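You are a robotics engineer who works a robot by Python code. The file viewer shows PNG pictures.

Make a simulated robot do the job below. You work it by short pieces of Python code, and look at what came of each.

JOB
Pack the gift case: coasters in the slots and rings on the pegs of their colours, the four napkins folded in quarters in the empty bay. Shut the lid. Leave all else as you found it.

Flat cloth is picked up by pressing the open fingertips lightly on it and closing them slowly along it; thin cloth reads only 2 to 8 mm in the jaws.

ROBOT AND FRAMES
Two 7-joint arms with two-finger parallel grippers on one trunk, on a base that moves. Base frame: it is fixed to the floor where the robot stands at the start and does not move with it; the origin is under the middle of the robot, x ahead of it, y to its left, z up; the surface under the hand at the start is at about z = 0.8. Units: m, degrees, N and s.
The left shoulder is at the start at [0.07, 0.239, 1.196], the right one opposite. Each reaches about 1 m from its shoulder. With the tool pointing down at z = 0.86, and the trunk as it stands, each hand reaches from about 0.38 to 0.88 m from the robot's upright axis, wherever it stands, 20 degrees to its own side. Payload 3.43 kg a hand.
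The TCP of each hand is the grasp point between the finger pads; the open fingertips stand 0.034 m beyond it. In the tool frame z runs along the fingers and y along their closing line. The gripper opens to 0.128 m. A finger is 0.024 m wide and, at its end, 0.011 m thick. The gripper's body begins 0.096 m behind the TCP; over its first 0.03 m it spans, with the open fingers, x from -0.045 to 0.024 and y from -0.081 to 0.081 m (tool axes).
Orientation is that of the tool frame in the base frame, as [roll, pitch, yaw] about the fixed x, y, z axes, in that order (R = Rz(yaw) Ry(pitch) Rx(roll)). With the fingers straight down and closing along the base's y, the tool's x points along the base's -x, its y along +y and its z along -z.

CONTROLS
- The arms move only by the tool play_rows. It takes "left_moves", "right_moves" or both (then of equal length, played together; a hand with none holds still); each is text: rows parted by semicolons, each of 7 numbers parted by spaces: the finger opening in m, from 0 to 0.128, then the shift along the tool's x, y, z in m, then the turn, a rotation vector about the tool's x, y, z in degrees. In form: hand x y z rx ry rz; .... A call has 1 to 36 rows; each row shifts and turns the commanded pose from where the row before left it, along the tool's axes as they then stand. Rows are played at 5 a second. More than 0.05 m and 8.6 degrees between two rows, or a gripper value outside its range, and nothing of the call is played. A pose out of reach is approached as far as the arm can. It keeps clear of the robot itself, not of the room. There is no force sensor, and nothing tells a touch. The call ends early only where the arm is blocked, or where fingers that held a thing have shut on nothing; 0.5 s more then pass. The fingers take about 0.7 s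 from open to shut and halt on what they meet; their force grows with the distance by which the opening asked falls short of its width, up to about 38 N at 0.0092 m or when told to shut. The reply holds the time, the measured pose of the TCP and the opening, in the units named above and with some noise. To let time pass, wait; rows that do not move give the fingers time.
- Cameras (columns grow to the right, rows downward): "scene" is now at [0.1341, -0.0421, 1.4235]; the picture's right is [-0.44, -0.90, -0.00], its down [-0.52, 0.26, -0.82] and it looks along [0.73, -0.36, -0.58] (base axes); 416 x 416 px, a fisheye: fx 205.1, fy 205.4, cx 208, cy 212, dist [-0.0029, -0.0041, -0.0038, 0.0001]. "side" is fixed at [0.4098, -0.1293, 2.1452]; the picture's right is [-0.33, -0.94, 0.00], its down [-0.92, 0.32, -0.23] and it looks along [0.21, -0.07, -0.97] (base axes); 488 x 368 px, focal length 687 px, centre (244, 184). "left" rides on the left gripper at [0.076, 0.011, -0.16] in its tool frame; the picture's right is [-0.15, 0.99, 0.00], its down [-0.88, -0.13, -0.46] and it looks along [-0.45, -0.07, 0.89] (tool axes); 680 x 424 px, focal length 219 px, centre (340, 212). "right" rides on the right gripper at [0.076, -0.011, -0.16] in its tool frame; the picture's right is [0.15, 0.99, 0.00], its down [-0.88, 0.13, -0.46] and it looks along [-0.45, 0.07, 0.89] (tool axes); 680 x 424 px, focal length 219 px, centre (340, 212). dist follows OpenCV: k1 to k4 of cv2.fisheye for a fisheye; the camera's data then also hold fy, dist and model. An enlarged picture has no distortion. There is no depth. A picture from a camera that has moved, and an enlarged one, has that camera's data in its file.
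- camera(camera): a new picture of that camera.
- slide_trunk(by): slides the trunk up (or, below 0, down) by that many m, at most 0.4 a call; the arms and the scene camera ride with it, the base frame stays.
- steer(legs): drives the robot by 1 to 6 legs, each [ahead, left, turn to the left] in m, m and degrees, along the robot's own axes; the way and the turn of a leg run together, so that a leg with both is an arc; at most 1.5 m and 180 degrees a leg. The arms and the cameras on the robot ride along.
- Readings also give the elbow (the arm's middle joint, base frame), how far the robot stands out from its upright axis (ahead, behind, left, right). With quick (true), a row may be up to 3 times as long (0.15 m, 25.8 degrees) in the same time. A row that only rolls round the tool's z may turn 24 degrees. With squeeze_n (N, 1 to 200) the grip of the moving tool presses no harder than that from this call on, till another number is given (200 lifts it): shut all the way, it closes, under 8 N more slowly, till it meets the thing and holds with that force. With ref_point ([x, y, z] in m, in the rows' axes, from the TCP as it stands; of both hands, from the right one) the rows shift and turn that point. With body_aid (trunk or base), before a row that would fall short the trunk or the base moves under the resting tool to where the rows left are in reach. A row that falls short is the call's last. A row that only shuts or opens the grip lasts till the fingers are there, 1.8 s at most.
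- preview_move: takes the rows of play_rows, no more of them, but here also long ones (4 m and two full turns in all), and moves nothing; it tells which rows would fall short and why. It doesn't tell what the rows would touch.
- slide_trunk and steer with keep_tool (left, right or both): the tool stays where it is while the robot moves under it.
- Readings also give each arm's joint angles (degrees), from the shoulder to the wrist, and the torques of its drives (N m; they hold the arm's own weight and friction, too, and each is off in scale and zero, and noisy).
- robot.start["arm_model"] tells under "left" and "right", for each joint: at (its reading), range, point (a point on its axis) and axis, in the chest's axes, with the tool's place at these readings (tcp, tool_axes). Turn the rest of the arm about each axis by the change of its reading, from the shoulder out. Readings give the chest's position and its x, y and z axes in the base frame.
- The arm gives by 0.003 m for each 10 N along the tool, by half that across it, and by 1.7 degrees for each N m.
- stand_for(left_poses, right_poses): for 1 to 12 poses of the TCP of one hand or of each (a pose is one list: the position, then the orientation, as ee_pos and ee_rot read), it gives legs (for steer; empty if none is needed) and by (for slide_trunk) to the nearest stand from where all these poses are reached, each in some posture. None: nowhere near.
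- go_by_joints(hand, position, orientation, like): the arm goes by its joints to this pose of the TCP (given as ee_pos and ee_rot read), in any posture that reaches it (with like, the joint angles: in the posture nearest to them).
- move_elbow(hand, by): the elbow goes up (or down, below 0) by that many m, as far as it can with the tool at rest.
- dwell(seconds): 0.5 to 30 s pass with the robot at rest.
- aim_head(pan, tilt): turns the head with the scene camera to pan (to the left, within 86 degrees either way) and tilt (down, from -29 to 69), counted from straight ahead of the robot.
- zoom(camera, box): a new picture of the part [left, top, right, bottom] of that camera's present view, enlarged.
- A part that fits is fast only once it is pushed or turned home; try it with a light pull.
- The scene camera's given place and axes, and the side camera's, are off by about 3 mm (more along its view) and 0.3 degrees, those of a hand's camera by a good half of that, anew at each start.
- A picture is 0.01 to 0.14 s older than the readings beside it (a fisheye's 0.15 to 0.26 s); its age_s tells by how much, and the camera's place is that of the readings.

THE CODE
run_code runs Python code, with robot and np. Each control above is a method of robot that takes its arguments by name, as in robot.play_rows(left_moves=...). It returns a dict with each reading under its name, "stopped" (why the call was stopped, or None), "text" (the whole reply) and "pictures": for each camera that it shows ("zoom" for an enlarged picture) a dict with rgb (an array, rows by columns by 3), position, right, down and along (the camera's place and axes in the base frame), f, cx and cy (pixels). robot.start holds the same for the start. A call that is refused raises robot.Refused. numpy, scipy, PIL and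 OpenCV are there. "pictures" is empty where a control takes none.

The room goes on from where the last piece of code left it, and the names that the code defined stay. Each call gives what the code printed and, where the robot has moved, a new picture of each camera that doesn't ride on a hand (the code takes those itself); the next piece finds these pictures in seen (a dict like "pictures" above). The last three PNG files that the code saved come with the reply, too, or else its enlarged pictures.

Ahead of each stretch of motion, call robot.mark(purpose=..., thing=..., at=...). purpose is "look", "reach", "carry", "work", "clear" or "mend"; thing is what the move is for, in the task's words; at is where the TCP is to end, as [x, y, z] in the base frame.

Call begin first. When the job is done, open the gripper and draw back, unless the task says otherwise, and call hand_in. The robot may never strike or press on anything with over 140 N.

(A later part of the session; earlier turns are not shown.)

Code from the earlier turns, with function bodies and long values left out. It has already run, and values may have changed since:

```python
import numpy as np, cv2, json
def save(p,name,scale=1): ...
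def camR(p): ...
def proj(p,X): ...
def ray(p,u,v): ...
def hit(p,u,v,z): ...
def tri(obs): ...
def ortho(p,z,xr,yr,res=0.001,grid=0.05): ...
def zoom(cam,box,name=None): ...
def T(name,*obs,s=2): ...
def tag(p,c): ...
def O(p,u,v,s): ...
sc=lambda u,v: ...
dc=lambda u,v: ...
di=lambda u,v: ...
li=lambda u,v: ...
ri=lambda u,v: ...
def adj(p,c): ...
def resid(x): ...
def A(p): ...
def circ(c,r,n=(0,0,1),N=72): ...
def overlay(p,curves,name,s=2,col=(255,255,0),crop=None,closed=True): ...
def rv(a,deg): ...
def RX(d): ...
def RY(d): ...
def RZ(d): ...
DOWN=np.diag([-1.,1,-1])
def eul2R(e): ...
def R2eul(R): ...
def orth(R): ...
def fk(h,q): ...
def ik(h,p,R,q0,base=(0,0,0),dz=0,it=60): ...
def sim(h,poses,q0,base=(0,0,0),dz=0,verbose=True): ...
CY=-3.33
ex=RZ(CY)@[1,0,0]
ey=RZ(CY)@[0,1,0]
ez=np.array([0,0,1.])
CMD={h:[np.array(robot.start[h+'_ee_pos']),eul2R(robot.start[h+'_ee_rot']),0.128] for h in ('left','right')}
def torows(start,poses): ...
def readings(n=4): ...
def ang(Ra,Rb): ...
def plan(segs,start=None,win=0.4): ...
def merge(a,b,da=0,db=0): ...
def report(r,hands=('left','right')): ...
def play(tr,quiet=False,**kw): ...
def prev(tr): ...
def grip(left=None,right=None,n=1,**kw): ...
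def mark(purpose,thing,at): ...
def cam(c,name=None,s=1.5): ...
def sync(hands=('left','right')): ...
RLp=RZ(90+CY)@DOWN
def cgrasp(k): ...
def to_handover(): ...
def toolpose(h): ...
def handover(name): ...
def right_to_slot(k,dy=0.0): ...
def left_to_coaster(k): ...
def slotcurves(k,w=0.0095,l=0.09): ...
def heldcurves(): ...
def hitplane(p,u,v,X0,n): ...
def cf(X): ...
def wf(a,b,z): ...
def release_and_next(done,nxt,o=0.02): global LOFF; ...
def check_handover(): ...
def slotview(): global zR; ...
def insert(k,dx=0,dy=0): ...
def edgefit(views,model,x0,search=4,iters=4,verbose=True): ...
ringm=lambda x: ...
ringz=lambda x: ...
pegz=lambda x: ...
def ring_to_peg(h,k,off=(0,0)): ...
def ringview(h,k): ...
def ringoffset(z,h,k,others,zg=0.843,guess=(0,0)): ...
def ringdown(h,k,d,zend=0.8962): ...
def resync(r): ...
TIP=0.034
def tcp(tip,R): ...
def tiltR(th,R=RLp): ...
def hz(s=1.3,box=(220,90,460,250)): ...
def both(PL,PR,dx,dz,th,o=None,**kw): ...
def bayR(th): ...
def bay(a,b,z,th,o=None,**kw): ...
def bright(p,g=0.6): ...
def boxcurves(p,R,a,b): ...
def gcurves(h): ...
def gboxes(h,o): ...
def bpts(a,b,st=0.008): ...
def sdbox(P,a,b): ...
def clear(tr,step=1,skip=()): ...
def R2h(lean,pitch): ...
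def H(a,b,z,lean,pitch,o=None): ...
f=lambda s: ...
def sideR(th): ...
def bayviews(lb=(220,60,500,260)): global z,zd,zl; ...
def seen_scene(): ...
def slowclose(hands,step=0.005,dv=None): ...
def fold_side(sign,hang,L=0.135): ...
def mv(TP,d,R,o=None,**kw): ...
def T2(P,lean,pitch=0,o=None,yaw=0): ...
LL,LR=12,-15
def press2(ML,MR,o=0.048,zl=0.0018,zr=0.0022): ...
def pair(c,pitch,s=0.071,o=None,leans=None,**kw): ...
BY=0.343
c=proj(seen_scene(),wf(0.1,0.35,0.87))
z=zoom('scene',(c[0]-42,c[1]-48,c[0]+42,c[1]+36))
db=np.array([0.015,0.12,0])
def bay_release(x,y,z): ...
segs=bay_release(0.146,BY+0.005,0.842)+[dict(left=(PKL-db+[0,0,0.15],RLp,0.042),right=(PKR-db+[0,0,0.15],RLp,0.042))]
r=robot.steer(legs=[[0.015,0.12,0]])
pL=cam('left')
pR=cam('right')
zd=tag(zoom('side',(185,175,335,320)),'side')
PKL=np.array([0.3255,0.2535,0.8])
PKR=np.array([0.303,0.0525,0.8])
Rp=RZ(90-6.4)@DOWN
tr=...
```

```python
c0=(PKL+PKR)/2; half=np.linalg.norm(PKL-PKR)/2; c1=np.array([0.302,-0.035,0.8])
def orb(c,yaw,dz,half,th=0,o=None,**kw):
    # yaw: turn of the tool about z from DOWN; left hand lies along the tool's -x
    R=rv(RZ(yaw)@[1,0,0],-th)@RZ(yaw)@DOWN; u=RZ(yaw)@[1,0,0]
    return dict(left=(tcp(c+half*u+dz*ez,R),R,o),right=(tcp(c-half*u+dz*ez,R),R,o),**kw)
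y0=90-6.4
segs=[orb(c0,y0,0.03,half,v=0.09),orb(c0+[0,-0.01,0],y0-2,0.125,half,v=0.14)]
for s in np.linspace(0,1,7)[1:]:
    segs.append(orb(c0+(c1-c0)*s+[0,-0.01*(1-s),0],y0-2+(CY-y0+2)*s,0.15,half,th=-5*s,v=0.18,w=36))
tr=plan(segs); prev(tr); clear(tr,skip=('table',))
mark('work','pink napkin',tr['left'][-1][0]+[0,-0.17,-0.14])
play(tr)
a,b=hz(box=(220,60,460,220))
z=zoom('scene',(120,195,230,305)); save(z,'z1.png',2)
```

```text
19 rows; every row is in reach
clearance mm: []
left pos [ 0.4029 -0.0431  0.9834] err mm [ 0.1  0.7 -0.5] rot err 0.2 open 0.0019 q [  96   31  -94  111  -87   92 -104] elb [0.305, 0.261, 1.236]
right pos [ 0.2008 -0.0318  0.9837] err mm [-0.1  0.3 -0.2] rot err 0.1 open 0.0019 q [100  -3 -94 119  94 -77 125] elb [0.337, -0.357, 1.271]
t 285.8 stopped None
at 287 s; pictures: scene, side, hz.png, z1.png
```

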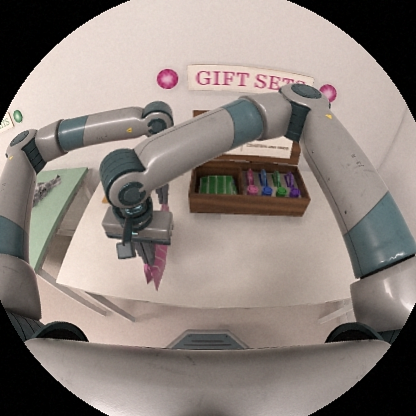

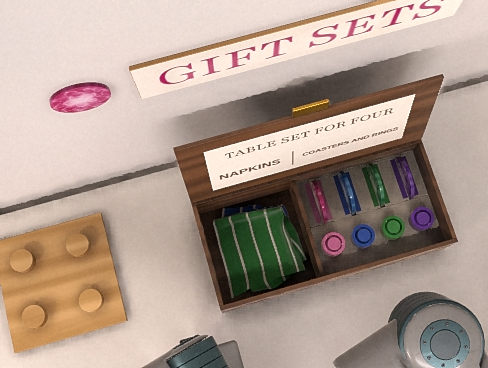

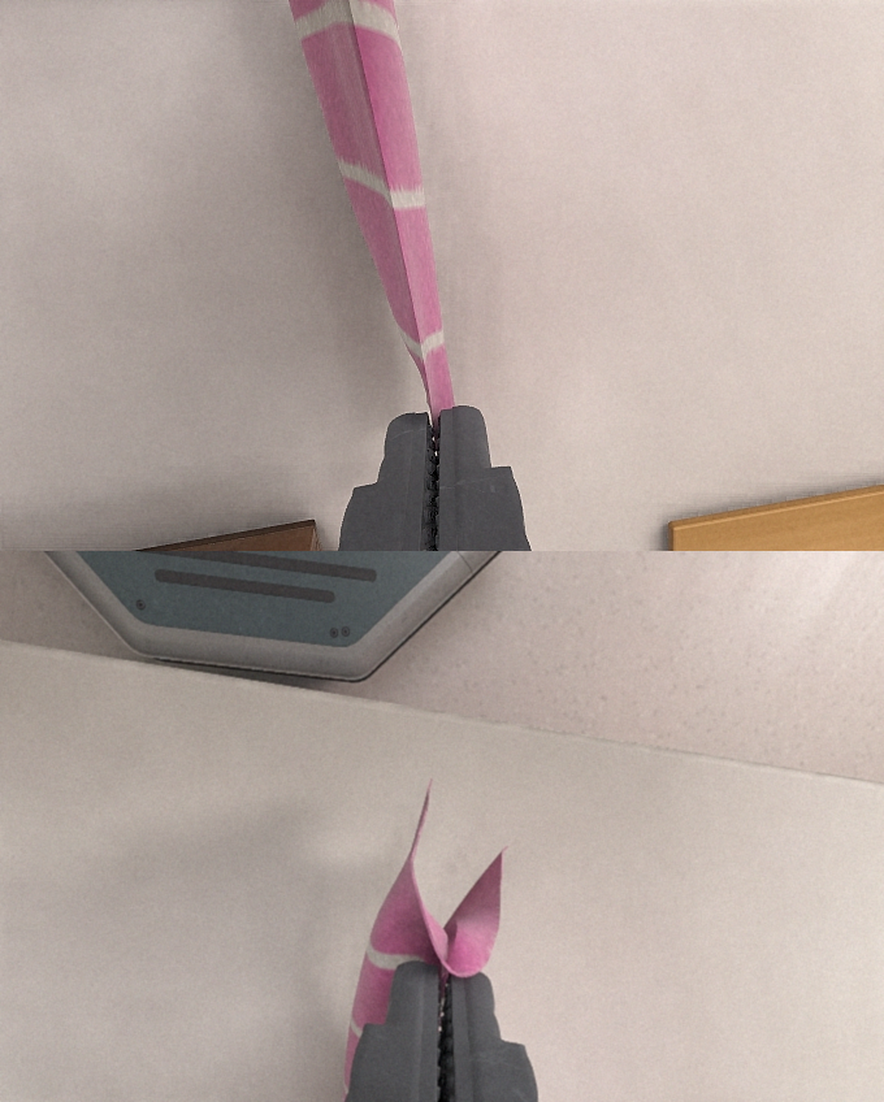

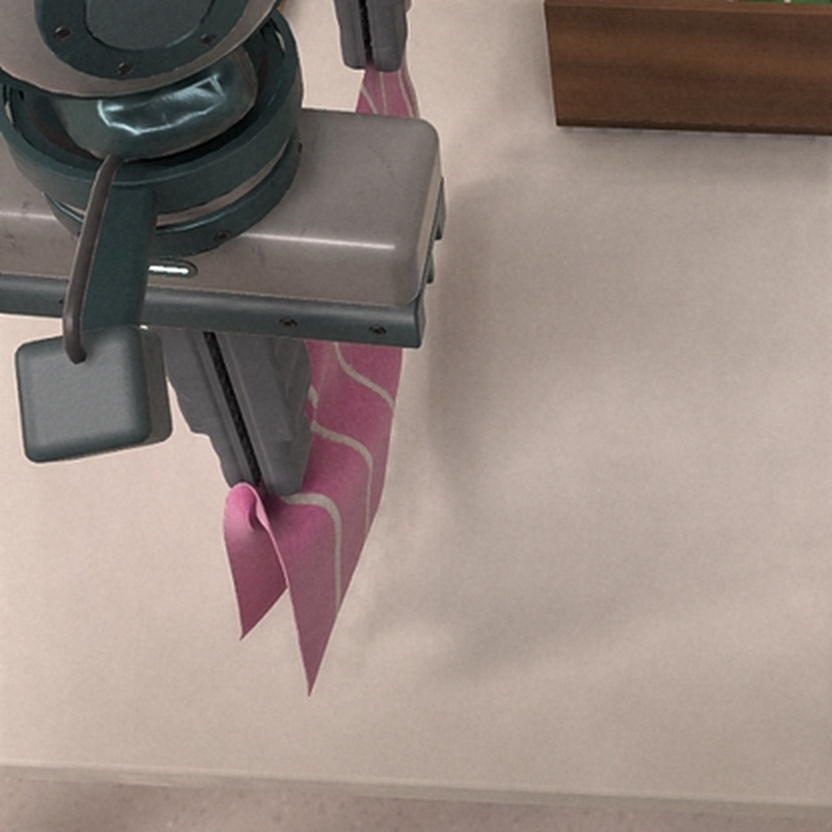

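```python
TP={h:(CMD[h][0]+TIP*CMD[h][1][:,2])*[1,1,0]+[0,0,0.8] for h in ('left','right')}
def laysegs(TP,sg):
    return [mv(TP,sg*0.018*ey+0.132*ez,sideR(sg*10),v=0.1),mv(TP,sg*0.085*ey+0.099*ez,sideR(sg*17),v=0.1),mv(TP,sg*0.132*ey+0.052*ez,sideR(sg*22),v=0.09),mv(TP,sg*0.172*ey+0.012*ez,sideR(sg*25),v=0.08)]
tr=plan(laysegs(TP,-1)); prev(tr); clear(tr,skip=('table',))
mark('work','pink napkin',tr['left'][-1][0])
play(tr)
a,b=hz(box=(220,60,500,240))
z=zoom('scene',(130,195,260,315)); save(z,'z1.png',2)
```

```text
15 rows; every row is in reach
clearance mm: []
left pos [ 0.3918 -0.2271  0.8422] err mm [-0.3 -0.2 -0.6] rot err 0.2 open 0.0019 q [  86   -5 -107   83  -94   98  -94] elb [0.343, -0.0041, 1.156]
right pos [ 0.1907 -0.2146  0.8429] err mm [0.5 0.6 0.1] rot err 0.3 open 0.0019 q [  80   35 -110  144   52  -60  119] elb [0.278, -0.631, 1.122]
t 290.8 stopped None
at 291 s; pictures: scene, side, hz.png, z1.png
```

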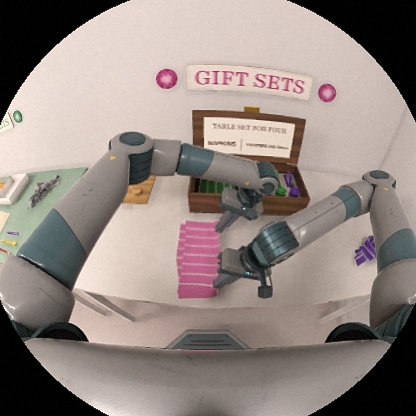

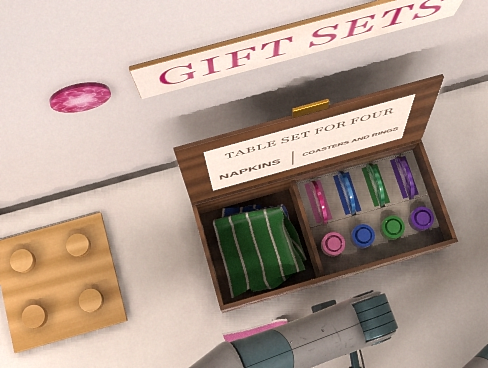

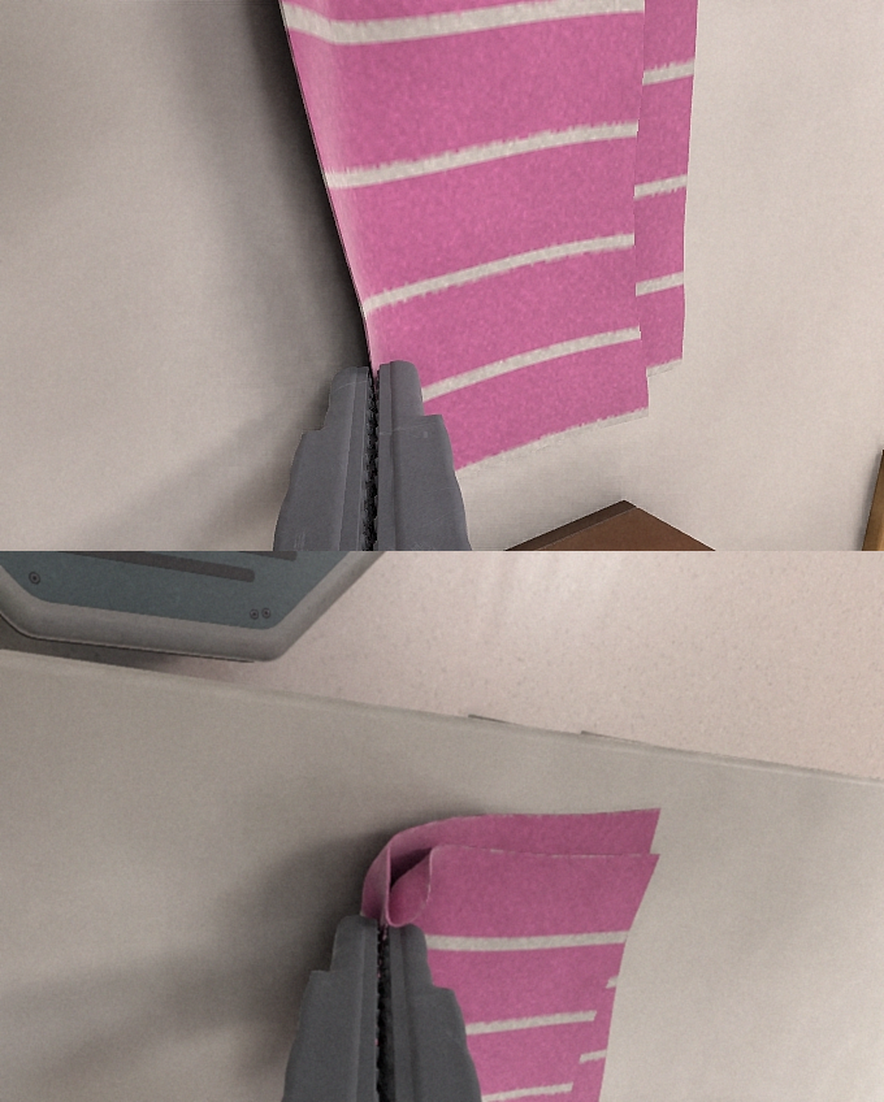

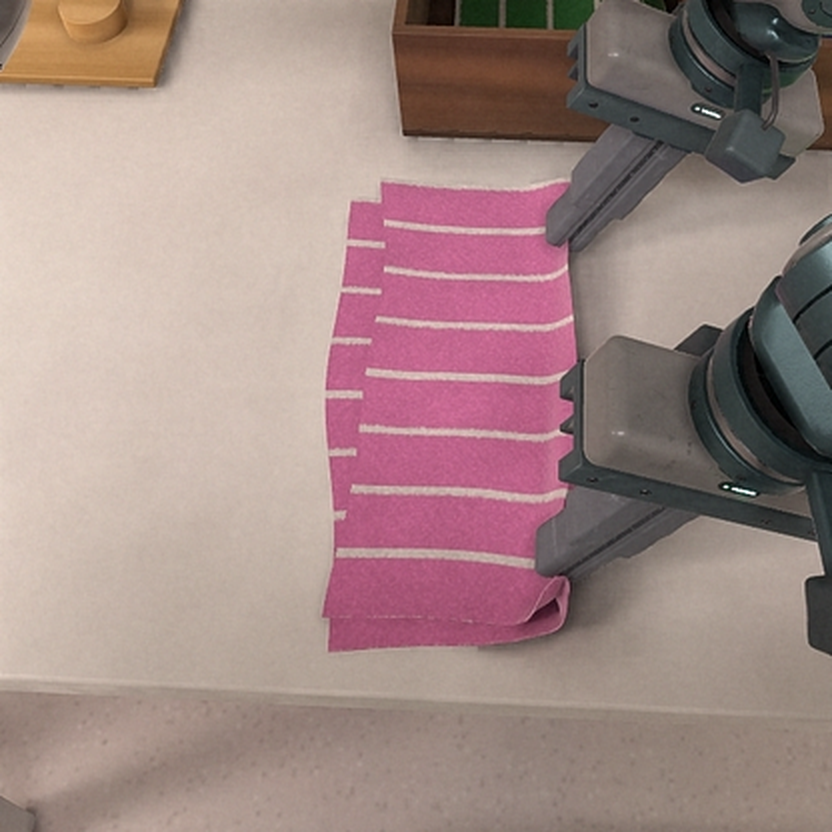

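```python
def relsegs(TP,sg,L=0.172):
    return [mv(TP,sg*(L+0.002)*ey+0.016*ez,sideR(sg*24),o=0.026,T=0.7),mv(TP,sg*(L+0.02)*ey+0.03*ez,sideR(sg*20),o=0.026,v=0.07),mv(TP,sg*(L+0.02)*ey+0.065*ez,sideR(sg*12),o=0.03,v=0.14)]
ML=np.array([0.289,-0.115,0.8]); MR=np.array([0.285,-0.187,0.8])
Ra=rv(ex,-6)@RZ(42)@DOWN; Rb=rv(ex,14)@RZ(42)@DOWN
tr=plan(relsegs(TP,-1)+[dict(left=(tcp([0.36,-0.125,0.885],Ra),Ra,0.04),right=(tcp([0.235,-0.225,0.88],Rb),Rb,0.04)),dict(left=T2(ML+[0,0.005,0.05],LL,0,0.048),right=T2(MR+[0,-0.005,0.05],LR,0,0.048))])
prev(tr); clear(tr,skip=('table',))
```

```text
20 rows; right hand would fall short: row 6 (row 6: joint 4 at its end (1 is at the shoulder); short by 0.015 m and 3.0 degrees; another posture of the arm reaches the last pose; with body_aid the robot looks for a place from which the rows are in reach)
clearance mm: [('hands', 28, 'cam/block', 18)]
at 291 s; pictures: scene, side
```

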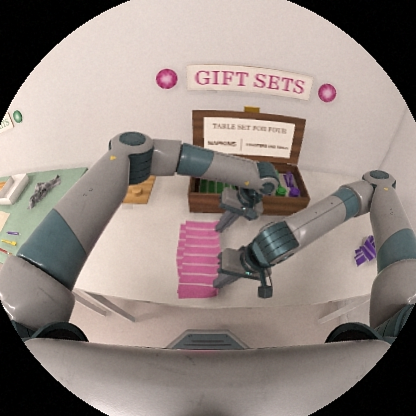

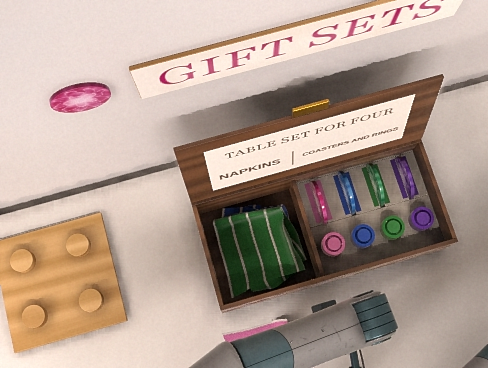

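```python
rs=relsegs(TP,-1)
for s,pt in zip(rs,(2,8,8)):
    p,R,o=s['right']; tp=p+TIP*R[:,2]; R2=rv(ey,pt)@R; s['right']=(tcp(tp+[0,0,0.001],R2),R2,o)
Rb=rv(ey,5)@rv(ex,12)@RZ(42)@DOWN
tr=plan(rs+[dict(left=(tcp([0.365,-0.125,0.885],Ra),Ra,0.04),right=(tcp([0.235,-0.22,0.88],Rb),Rb,0.04)),dict(left=T2(ML+[0,0.005,0.05],LL,0,0.048),right=T2(MR+[0,-0.005,0.05],LR,0,0.048))])
pv=robot.preview_move(**{h+'_moves':torows(CMD[h],tr[h]) for h in tr})['text']; print(pv); clear(tr,skip=('table',))
if pv.startswith('every'):
    mark('reach','pink napkin',T2(ML,LL)[0])
    play(tr)
    pL=cam('left'); pR=cam('right')
    z=zoom('scene',(140,195,270,315)); save(z,'z1.png',2)
    save(np.hstack([ortho(p,0.803,(0.11,0.47),(-0.27,-0.02),0.0005) for p in (pL,pR)]),'o1.png',1.2)
```

```text
every row is in reach
clearance mm: [('hands', 21, 'cam/block', 9)]
left pos [ 0.2902 -0.1023  0.8831] err mm [ 0.8  0.6 -0.2] rot err 0.2 open 0.0483 q [  79   35  -91  129 -103   78    2] elb [0.287, 0.284, 1.125]
right pos [ 0.2837 -0.1994  0.8828] err mm [-0.8  1.4 -0. ] rot err 0.0 open 0.0486 q [  97   26 -114  129   76  -56   18] elb [0.312, -0.575, 1.233]
t 296.1 stopped None
at 296 s; pictures: scene, side, z1.png, o1.png
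```

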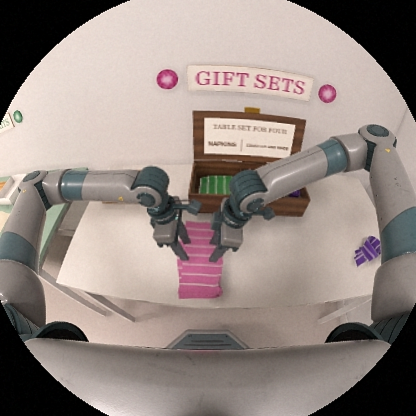

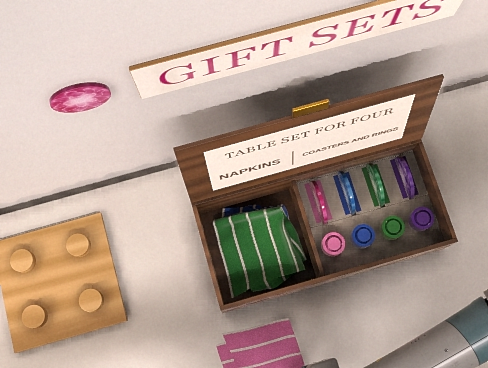

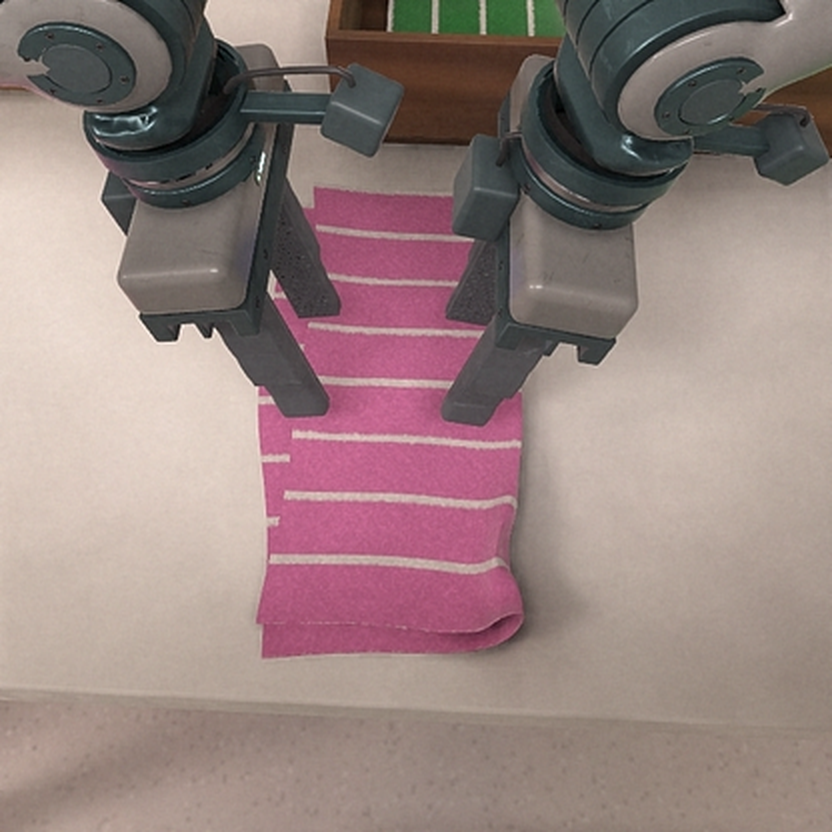

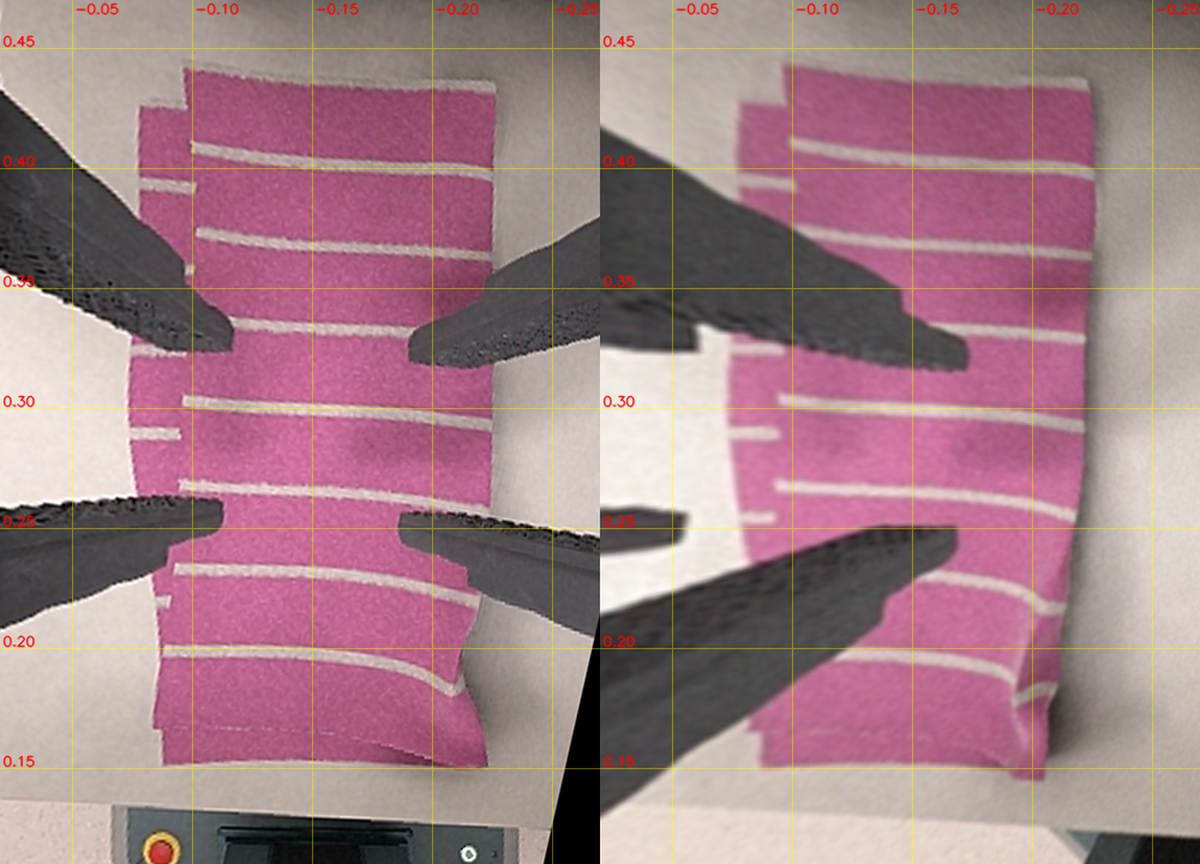

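```python
CMD['left'][0]=CMD['left'][0]+[0.0003,0.0004,0]; CMD['right'][0]=CMD['right'][0]+[-0.0004,0.0008,0]
ML=np.array([0.299,-0.122,0.8]); MR=np.array([0.295,-0.193,0.8])
press2(ML,MR,zl=0.0026,zr=0.0028)
mark('work','pink napkin',CMD['left'][0])
slowclose(['left','right'],step=0.006)
a,b=hz(box=(190,60,490,260))
```

```text
6 rows; every row is in reach
clearance mm: [('hands', 19, 'cam/block', 5)]
left pos [ 0.2996 -0.1154  0.8378] err mm [ 0.2 -0.5  1.9] rot err 0.3 open 0.0483 q [  74   33  -94  125 -108   76    0] elb [0.287, 0.27, 1.094]
right pos [ 0.2944 -0.202   0.8373] err mm [-0.1 -0.2  1.7] rot err 0.1 open 0.0486 q [  92   26 -116  125   72  -54   16] elb [0.314, -0.574, 1.198]
t 297.6 stopped None
[22.72, 1.46, 4.34, 2.85, 0.21, -0.23, -0.2] [20.18, -0.36, 7.88, 0.4, 0.06, 0.19, 0.06]
left pos [ 0.3004 -0.1161  0.8378] err mm [ 1.  -1.2  1.9] rot err 0.3 open 0.0086 q [  74   33  -94  125 -108   76    0] elb [0.288, 0.27, 1.094]
right pos [ 0.2947 -0.2017  0.8374] err mm [0.2 0.1 1.8] rot err 0.2 open 0.008 q [  92   26 -116  125   72  -54   16] elb [0.314, -0.574, 1.198]
t 310.2 stopped None
at 310 s; pictures: scene, side, hz.png
```

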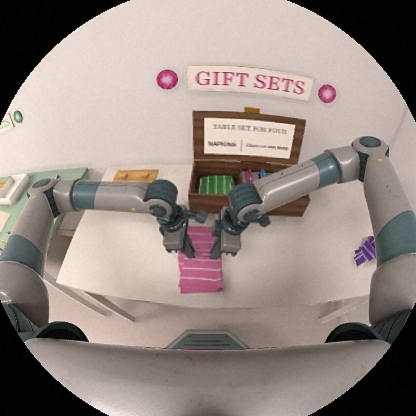

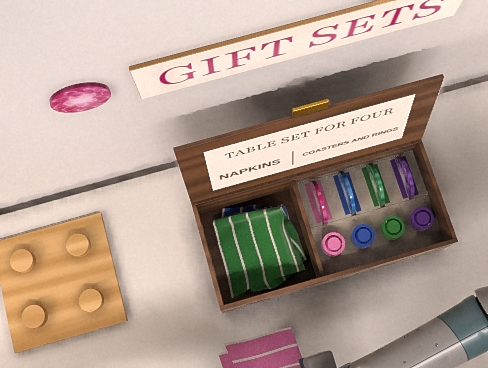

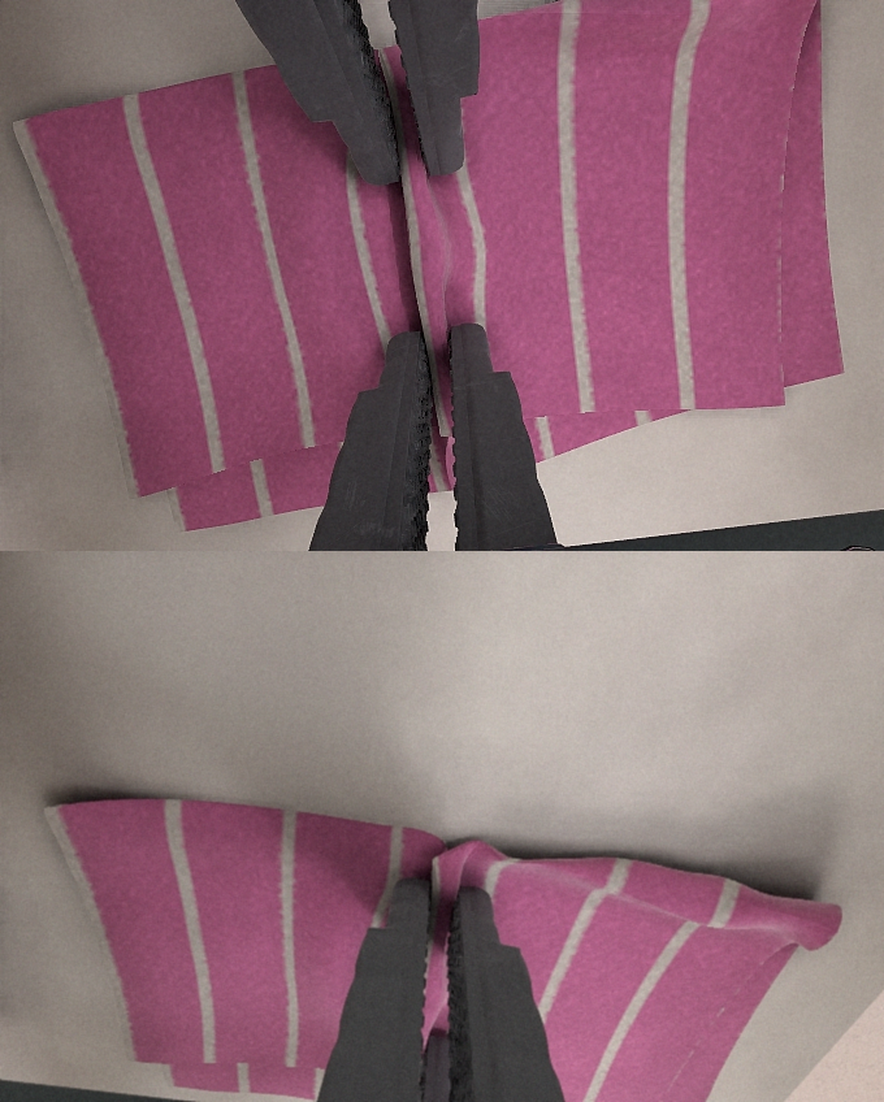

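```python
cM=(ML+MR)/2
mark('carry','pink napkin',wf(0.145,0.39,0.885))
tr=plan([pair(cM+[0,0,0.03],0,v=0.05),pair(cM+[0.0,0,0.135],0,v=0.12),pair(wf(-0.11,0.365,1.05),0,v=0.16)]); prev(tr); clear(tr,skip=('table',))
play(tr)
a,b=hz(box=(230,60,450,240))
c=proj(seen_scene(),wf(-0.11,0.365,1.0)); z=zoom('scene',(c[0]-45,c[1]-45,c[0]+45,c[1]+45)); save(z,'z1.png',2)
```

```text
14 rows; every row is in reach
clearance mm: [('hands', 19, 'cam/block', 0)]
left pos [ 0.3704 -0.1469  1.0827] err mm [-0.2 -1.3 -0.6] rot err 0.3 open 0.0086 q [ 97  27 -80 111 -78  88  -6] elb [0.317, 0.229, 1.251]
right pos [ 0.3658 -0.2328  1.0827] err mm [ 0.3 -0.5 -0.1] rot err 0.2 open 0.008 q [ 114   33 -102  116  111  -68   -8] elb [0.263, -0.617, 1.343]
t 313.6 stopped None
at 314 s; pictures: scene, side, hz.png, z1.png
```

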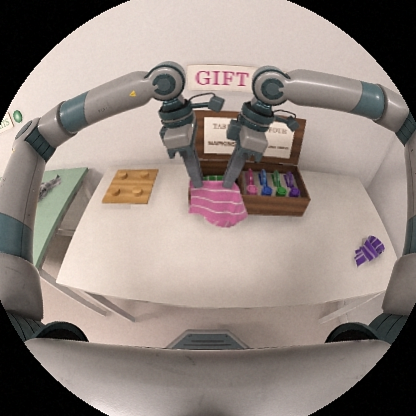

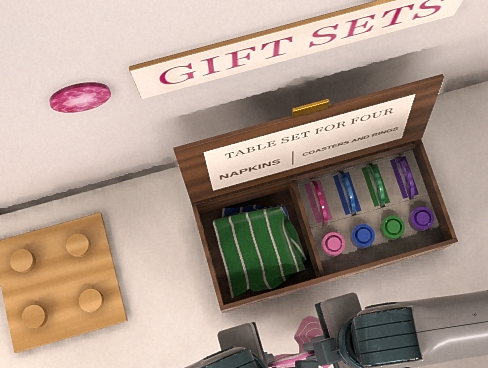

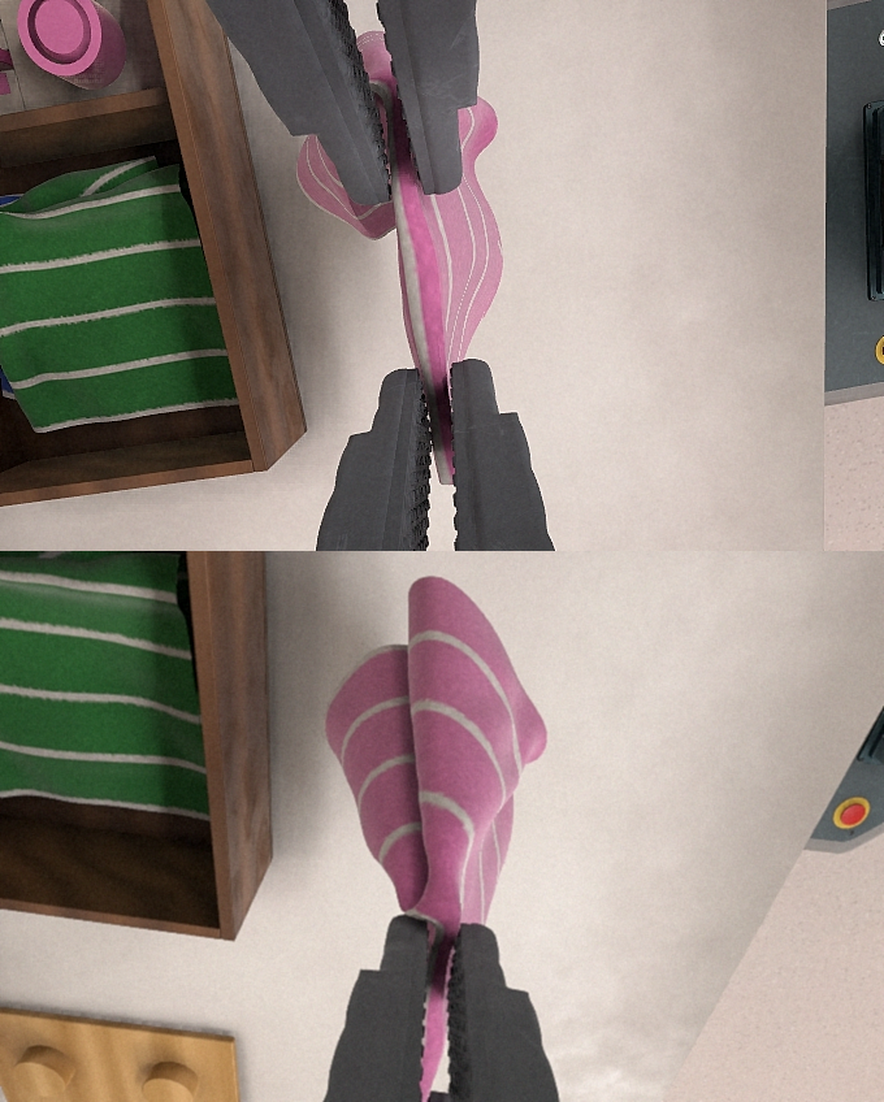

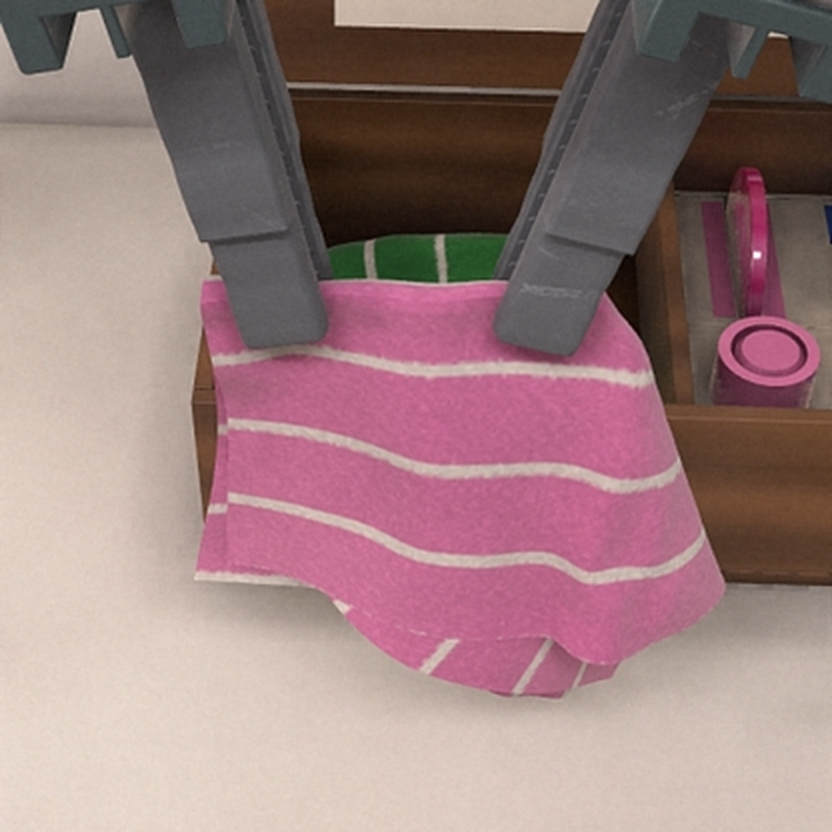

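```python
z2=zoom('scene',(180,178,255,240)); save(z2,'z1.png',2.6)
zr=zoom('right',(270,20,420,200)); save(zr,'r.png',2)
zl=zoom('left',(270,60,410,240)); save(zl,'l.png',2)
```

```text
at 314 s; pictures: z1.png, r.png, l.png
```

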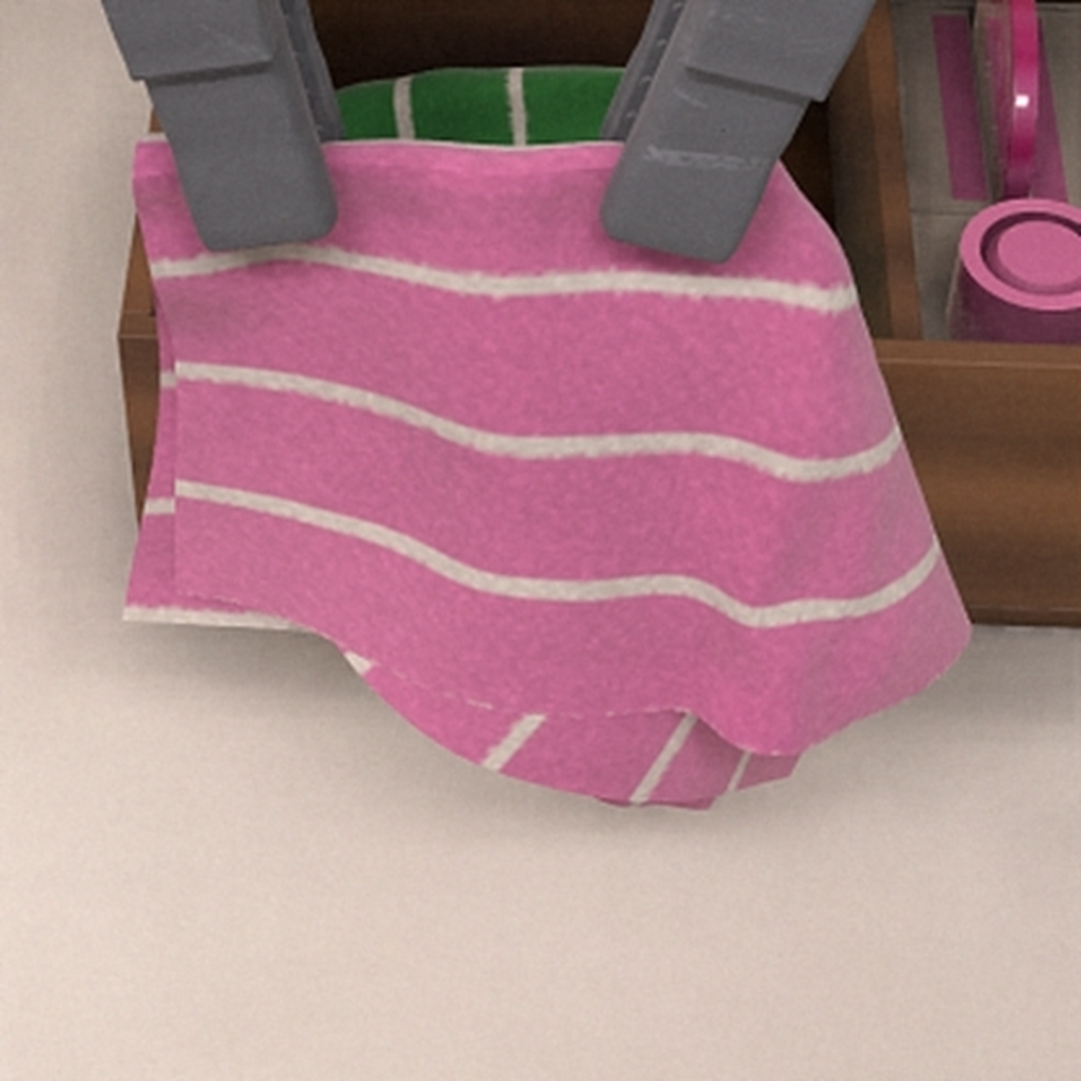

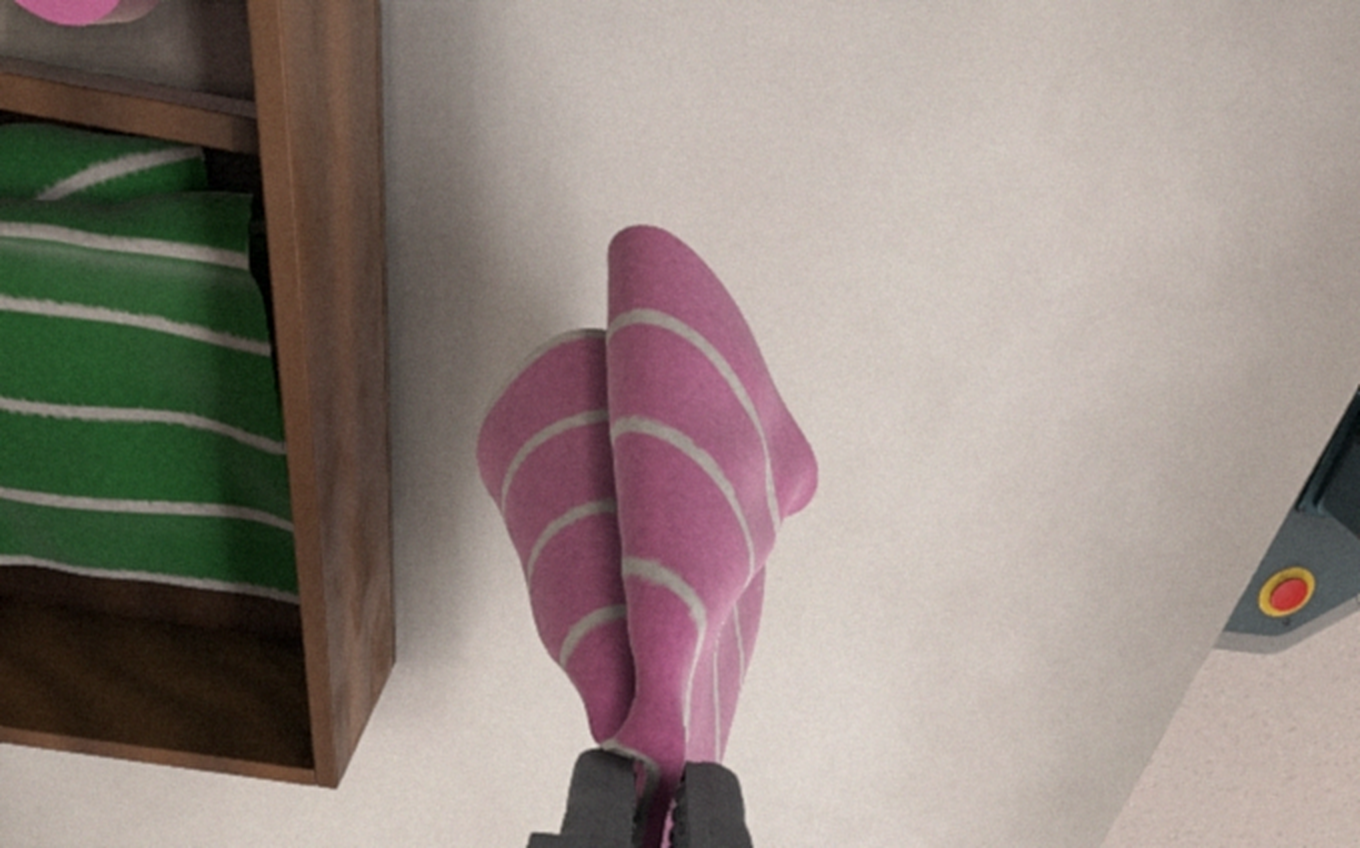

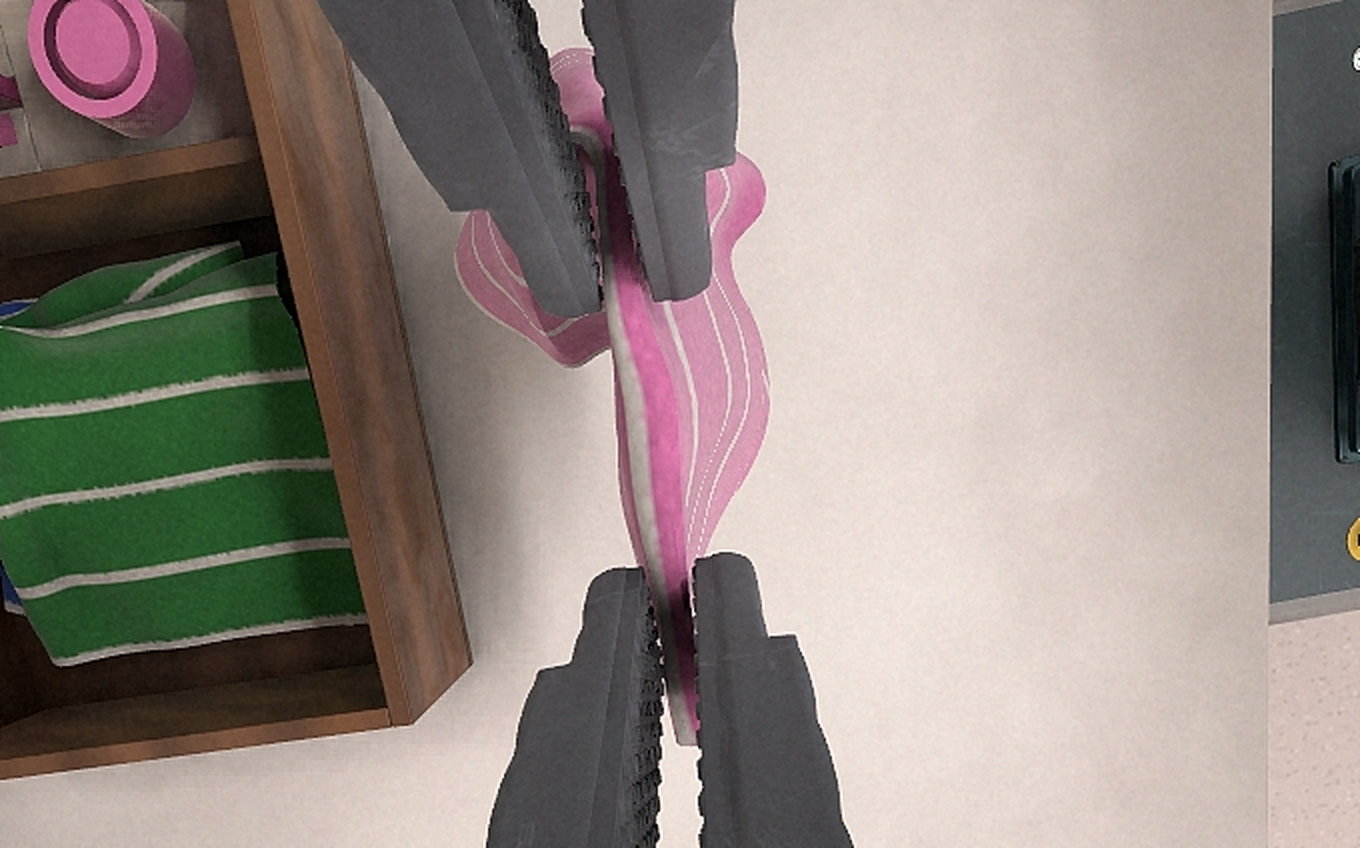

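```python
cH=np.array([0.33,-0.13,1.19])
RVp=T2([0.33,-0.31,1.02],-55,0,0.04)
segs=[pair(cH,0,v=0.16),dict(right=(None,None,0.03),T=0.6),dict(right=T2(cH-0.075*ey+[0,0,0.035],-22,0,0.035),v=0.12),dict(right=T2([0.33,-0.31,1.15],-40,0,0.04),v=0.2),dict(right=RVp,v=0.18)]
tr=plan(segs); prev(tr); clear(tr)
mark('mend','pink napkin',tr['right'][-1][0])
play(tr)
def airviews(c,w=60,hgt=75):
    global z,zr,zl
    uv=proj(seen_scene(),c); z=zoom('scene',(max(uv[0]-w,0),uv[1]-hgt,uv[0]+w,min(uv[1]+hgt,416))); save(z,'z1.png',2.4)
    zr=cam('right','r.png',1.8); zl=cam('left','l.png',1.5)
airviews([0.33,-0.10,1.05])
```

```text
20 rows; every row is in reach
clearance mm: [('hands', 19, 'cam/block', 0)]
left pos [ 0.3325 -0.0887  1.2231] err mm [ 0.  -1.2 -0.2] rot err 0.4 open 0.0086 q [108  32 -71 110 -63  99  -7] elb [0.2799, 0.268, 1.326]
right pos [ 0.3285 -0.3382  1.0396] err mm [ 0.1 -0.4  0.1] rot err 0.2 open 0.0384 q [ 89  68 -92 126 124 -43 -46] elb [0.104, -0.7959, 1.191]
t 319.9 stopped None
at 321 s; pictures: scene, side, z1.png, r.png, l.png
```

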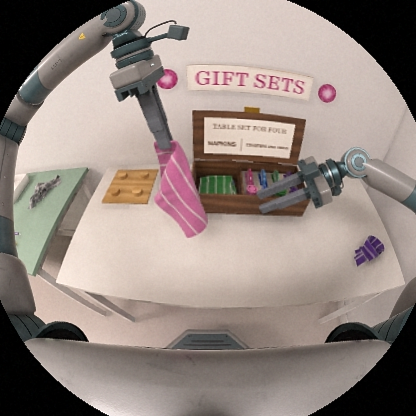

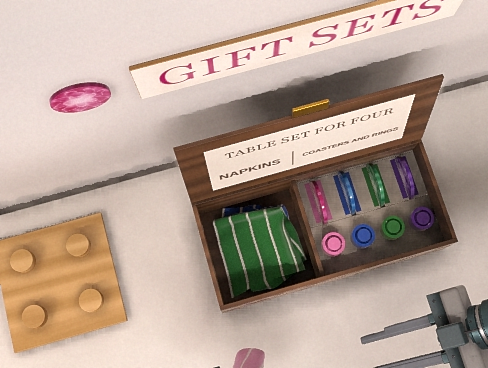

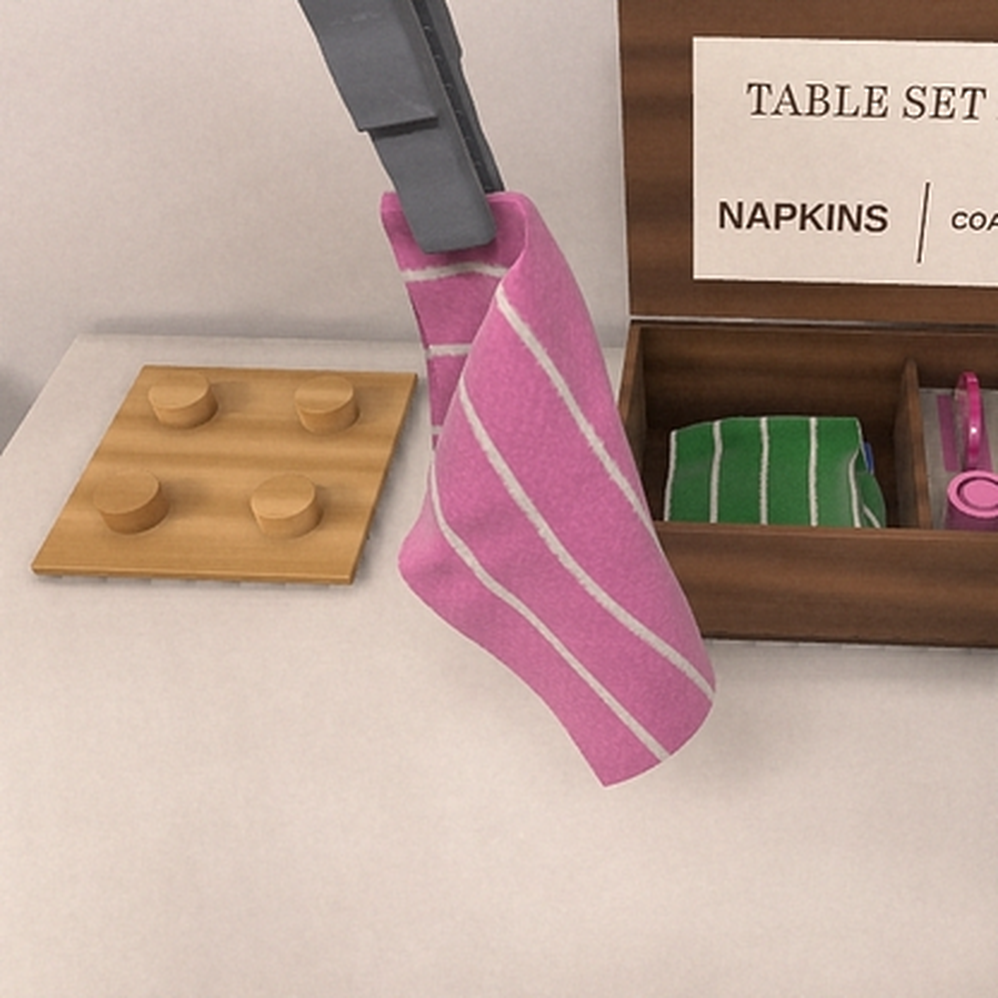

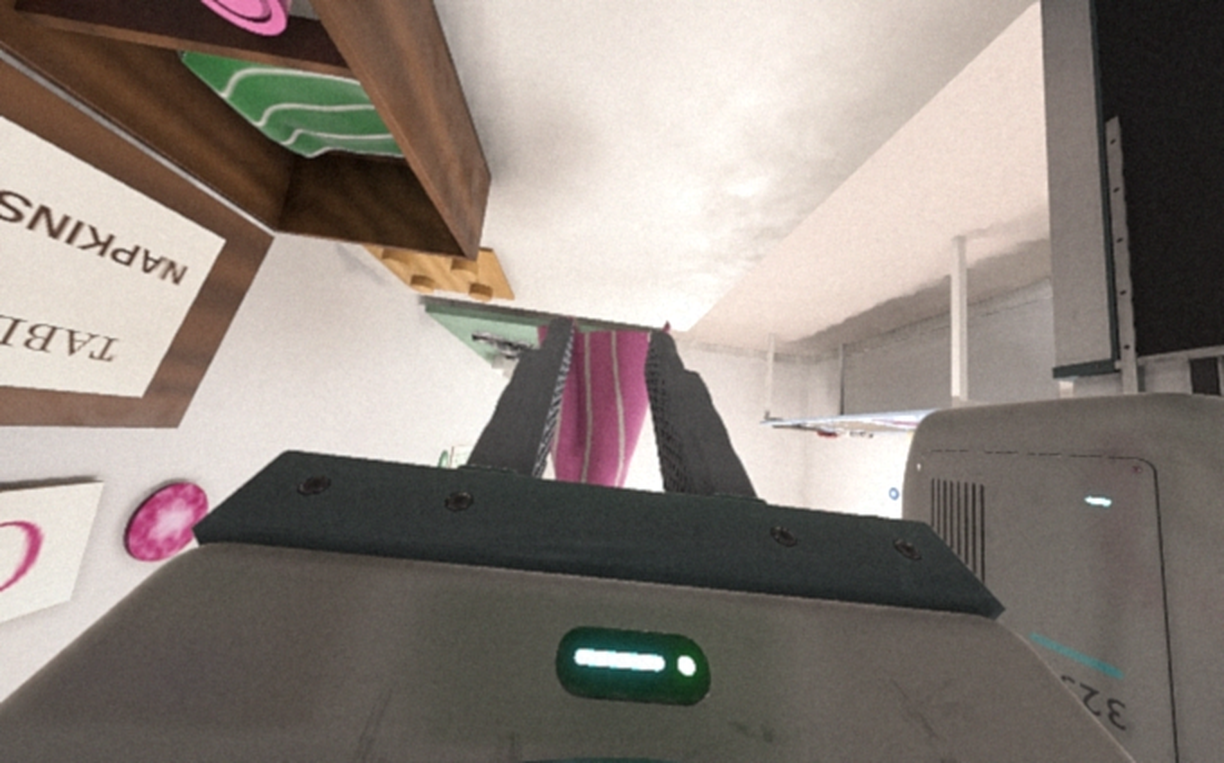

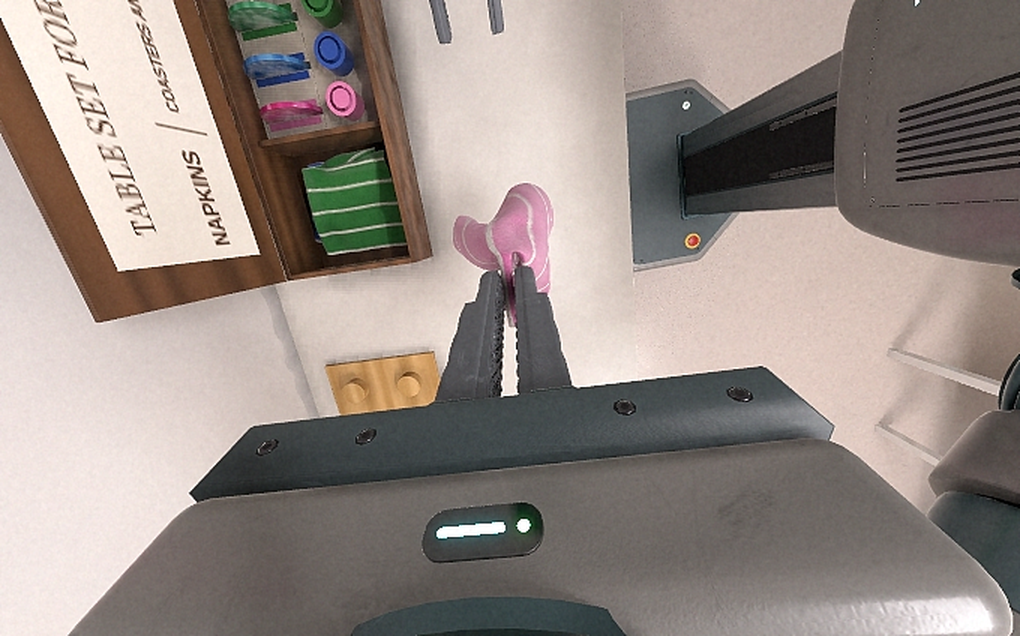

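```python
zl=zoom('left',(285,110,395,225)); save(zl,'l.png',2)
zr=zoom('right',(285,165,395,280)); save(zr,'r.png',2)
zd=tag(zoom('side',(210,330,290,368)),'side'); save(zd,'z2.png',1.5)
```

```text
at 321 s; pictures: l.png, r.png, z2.png
```

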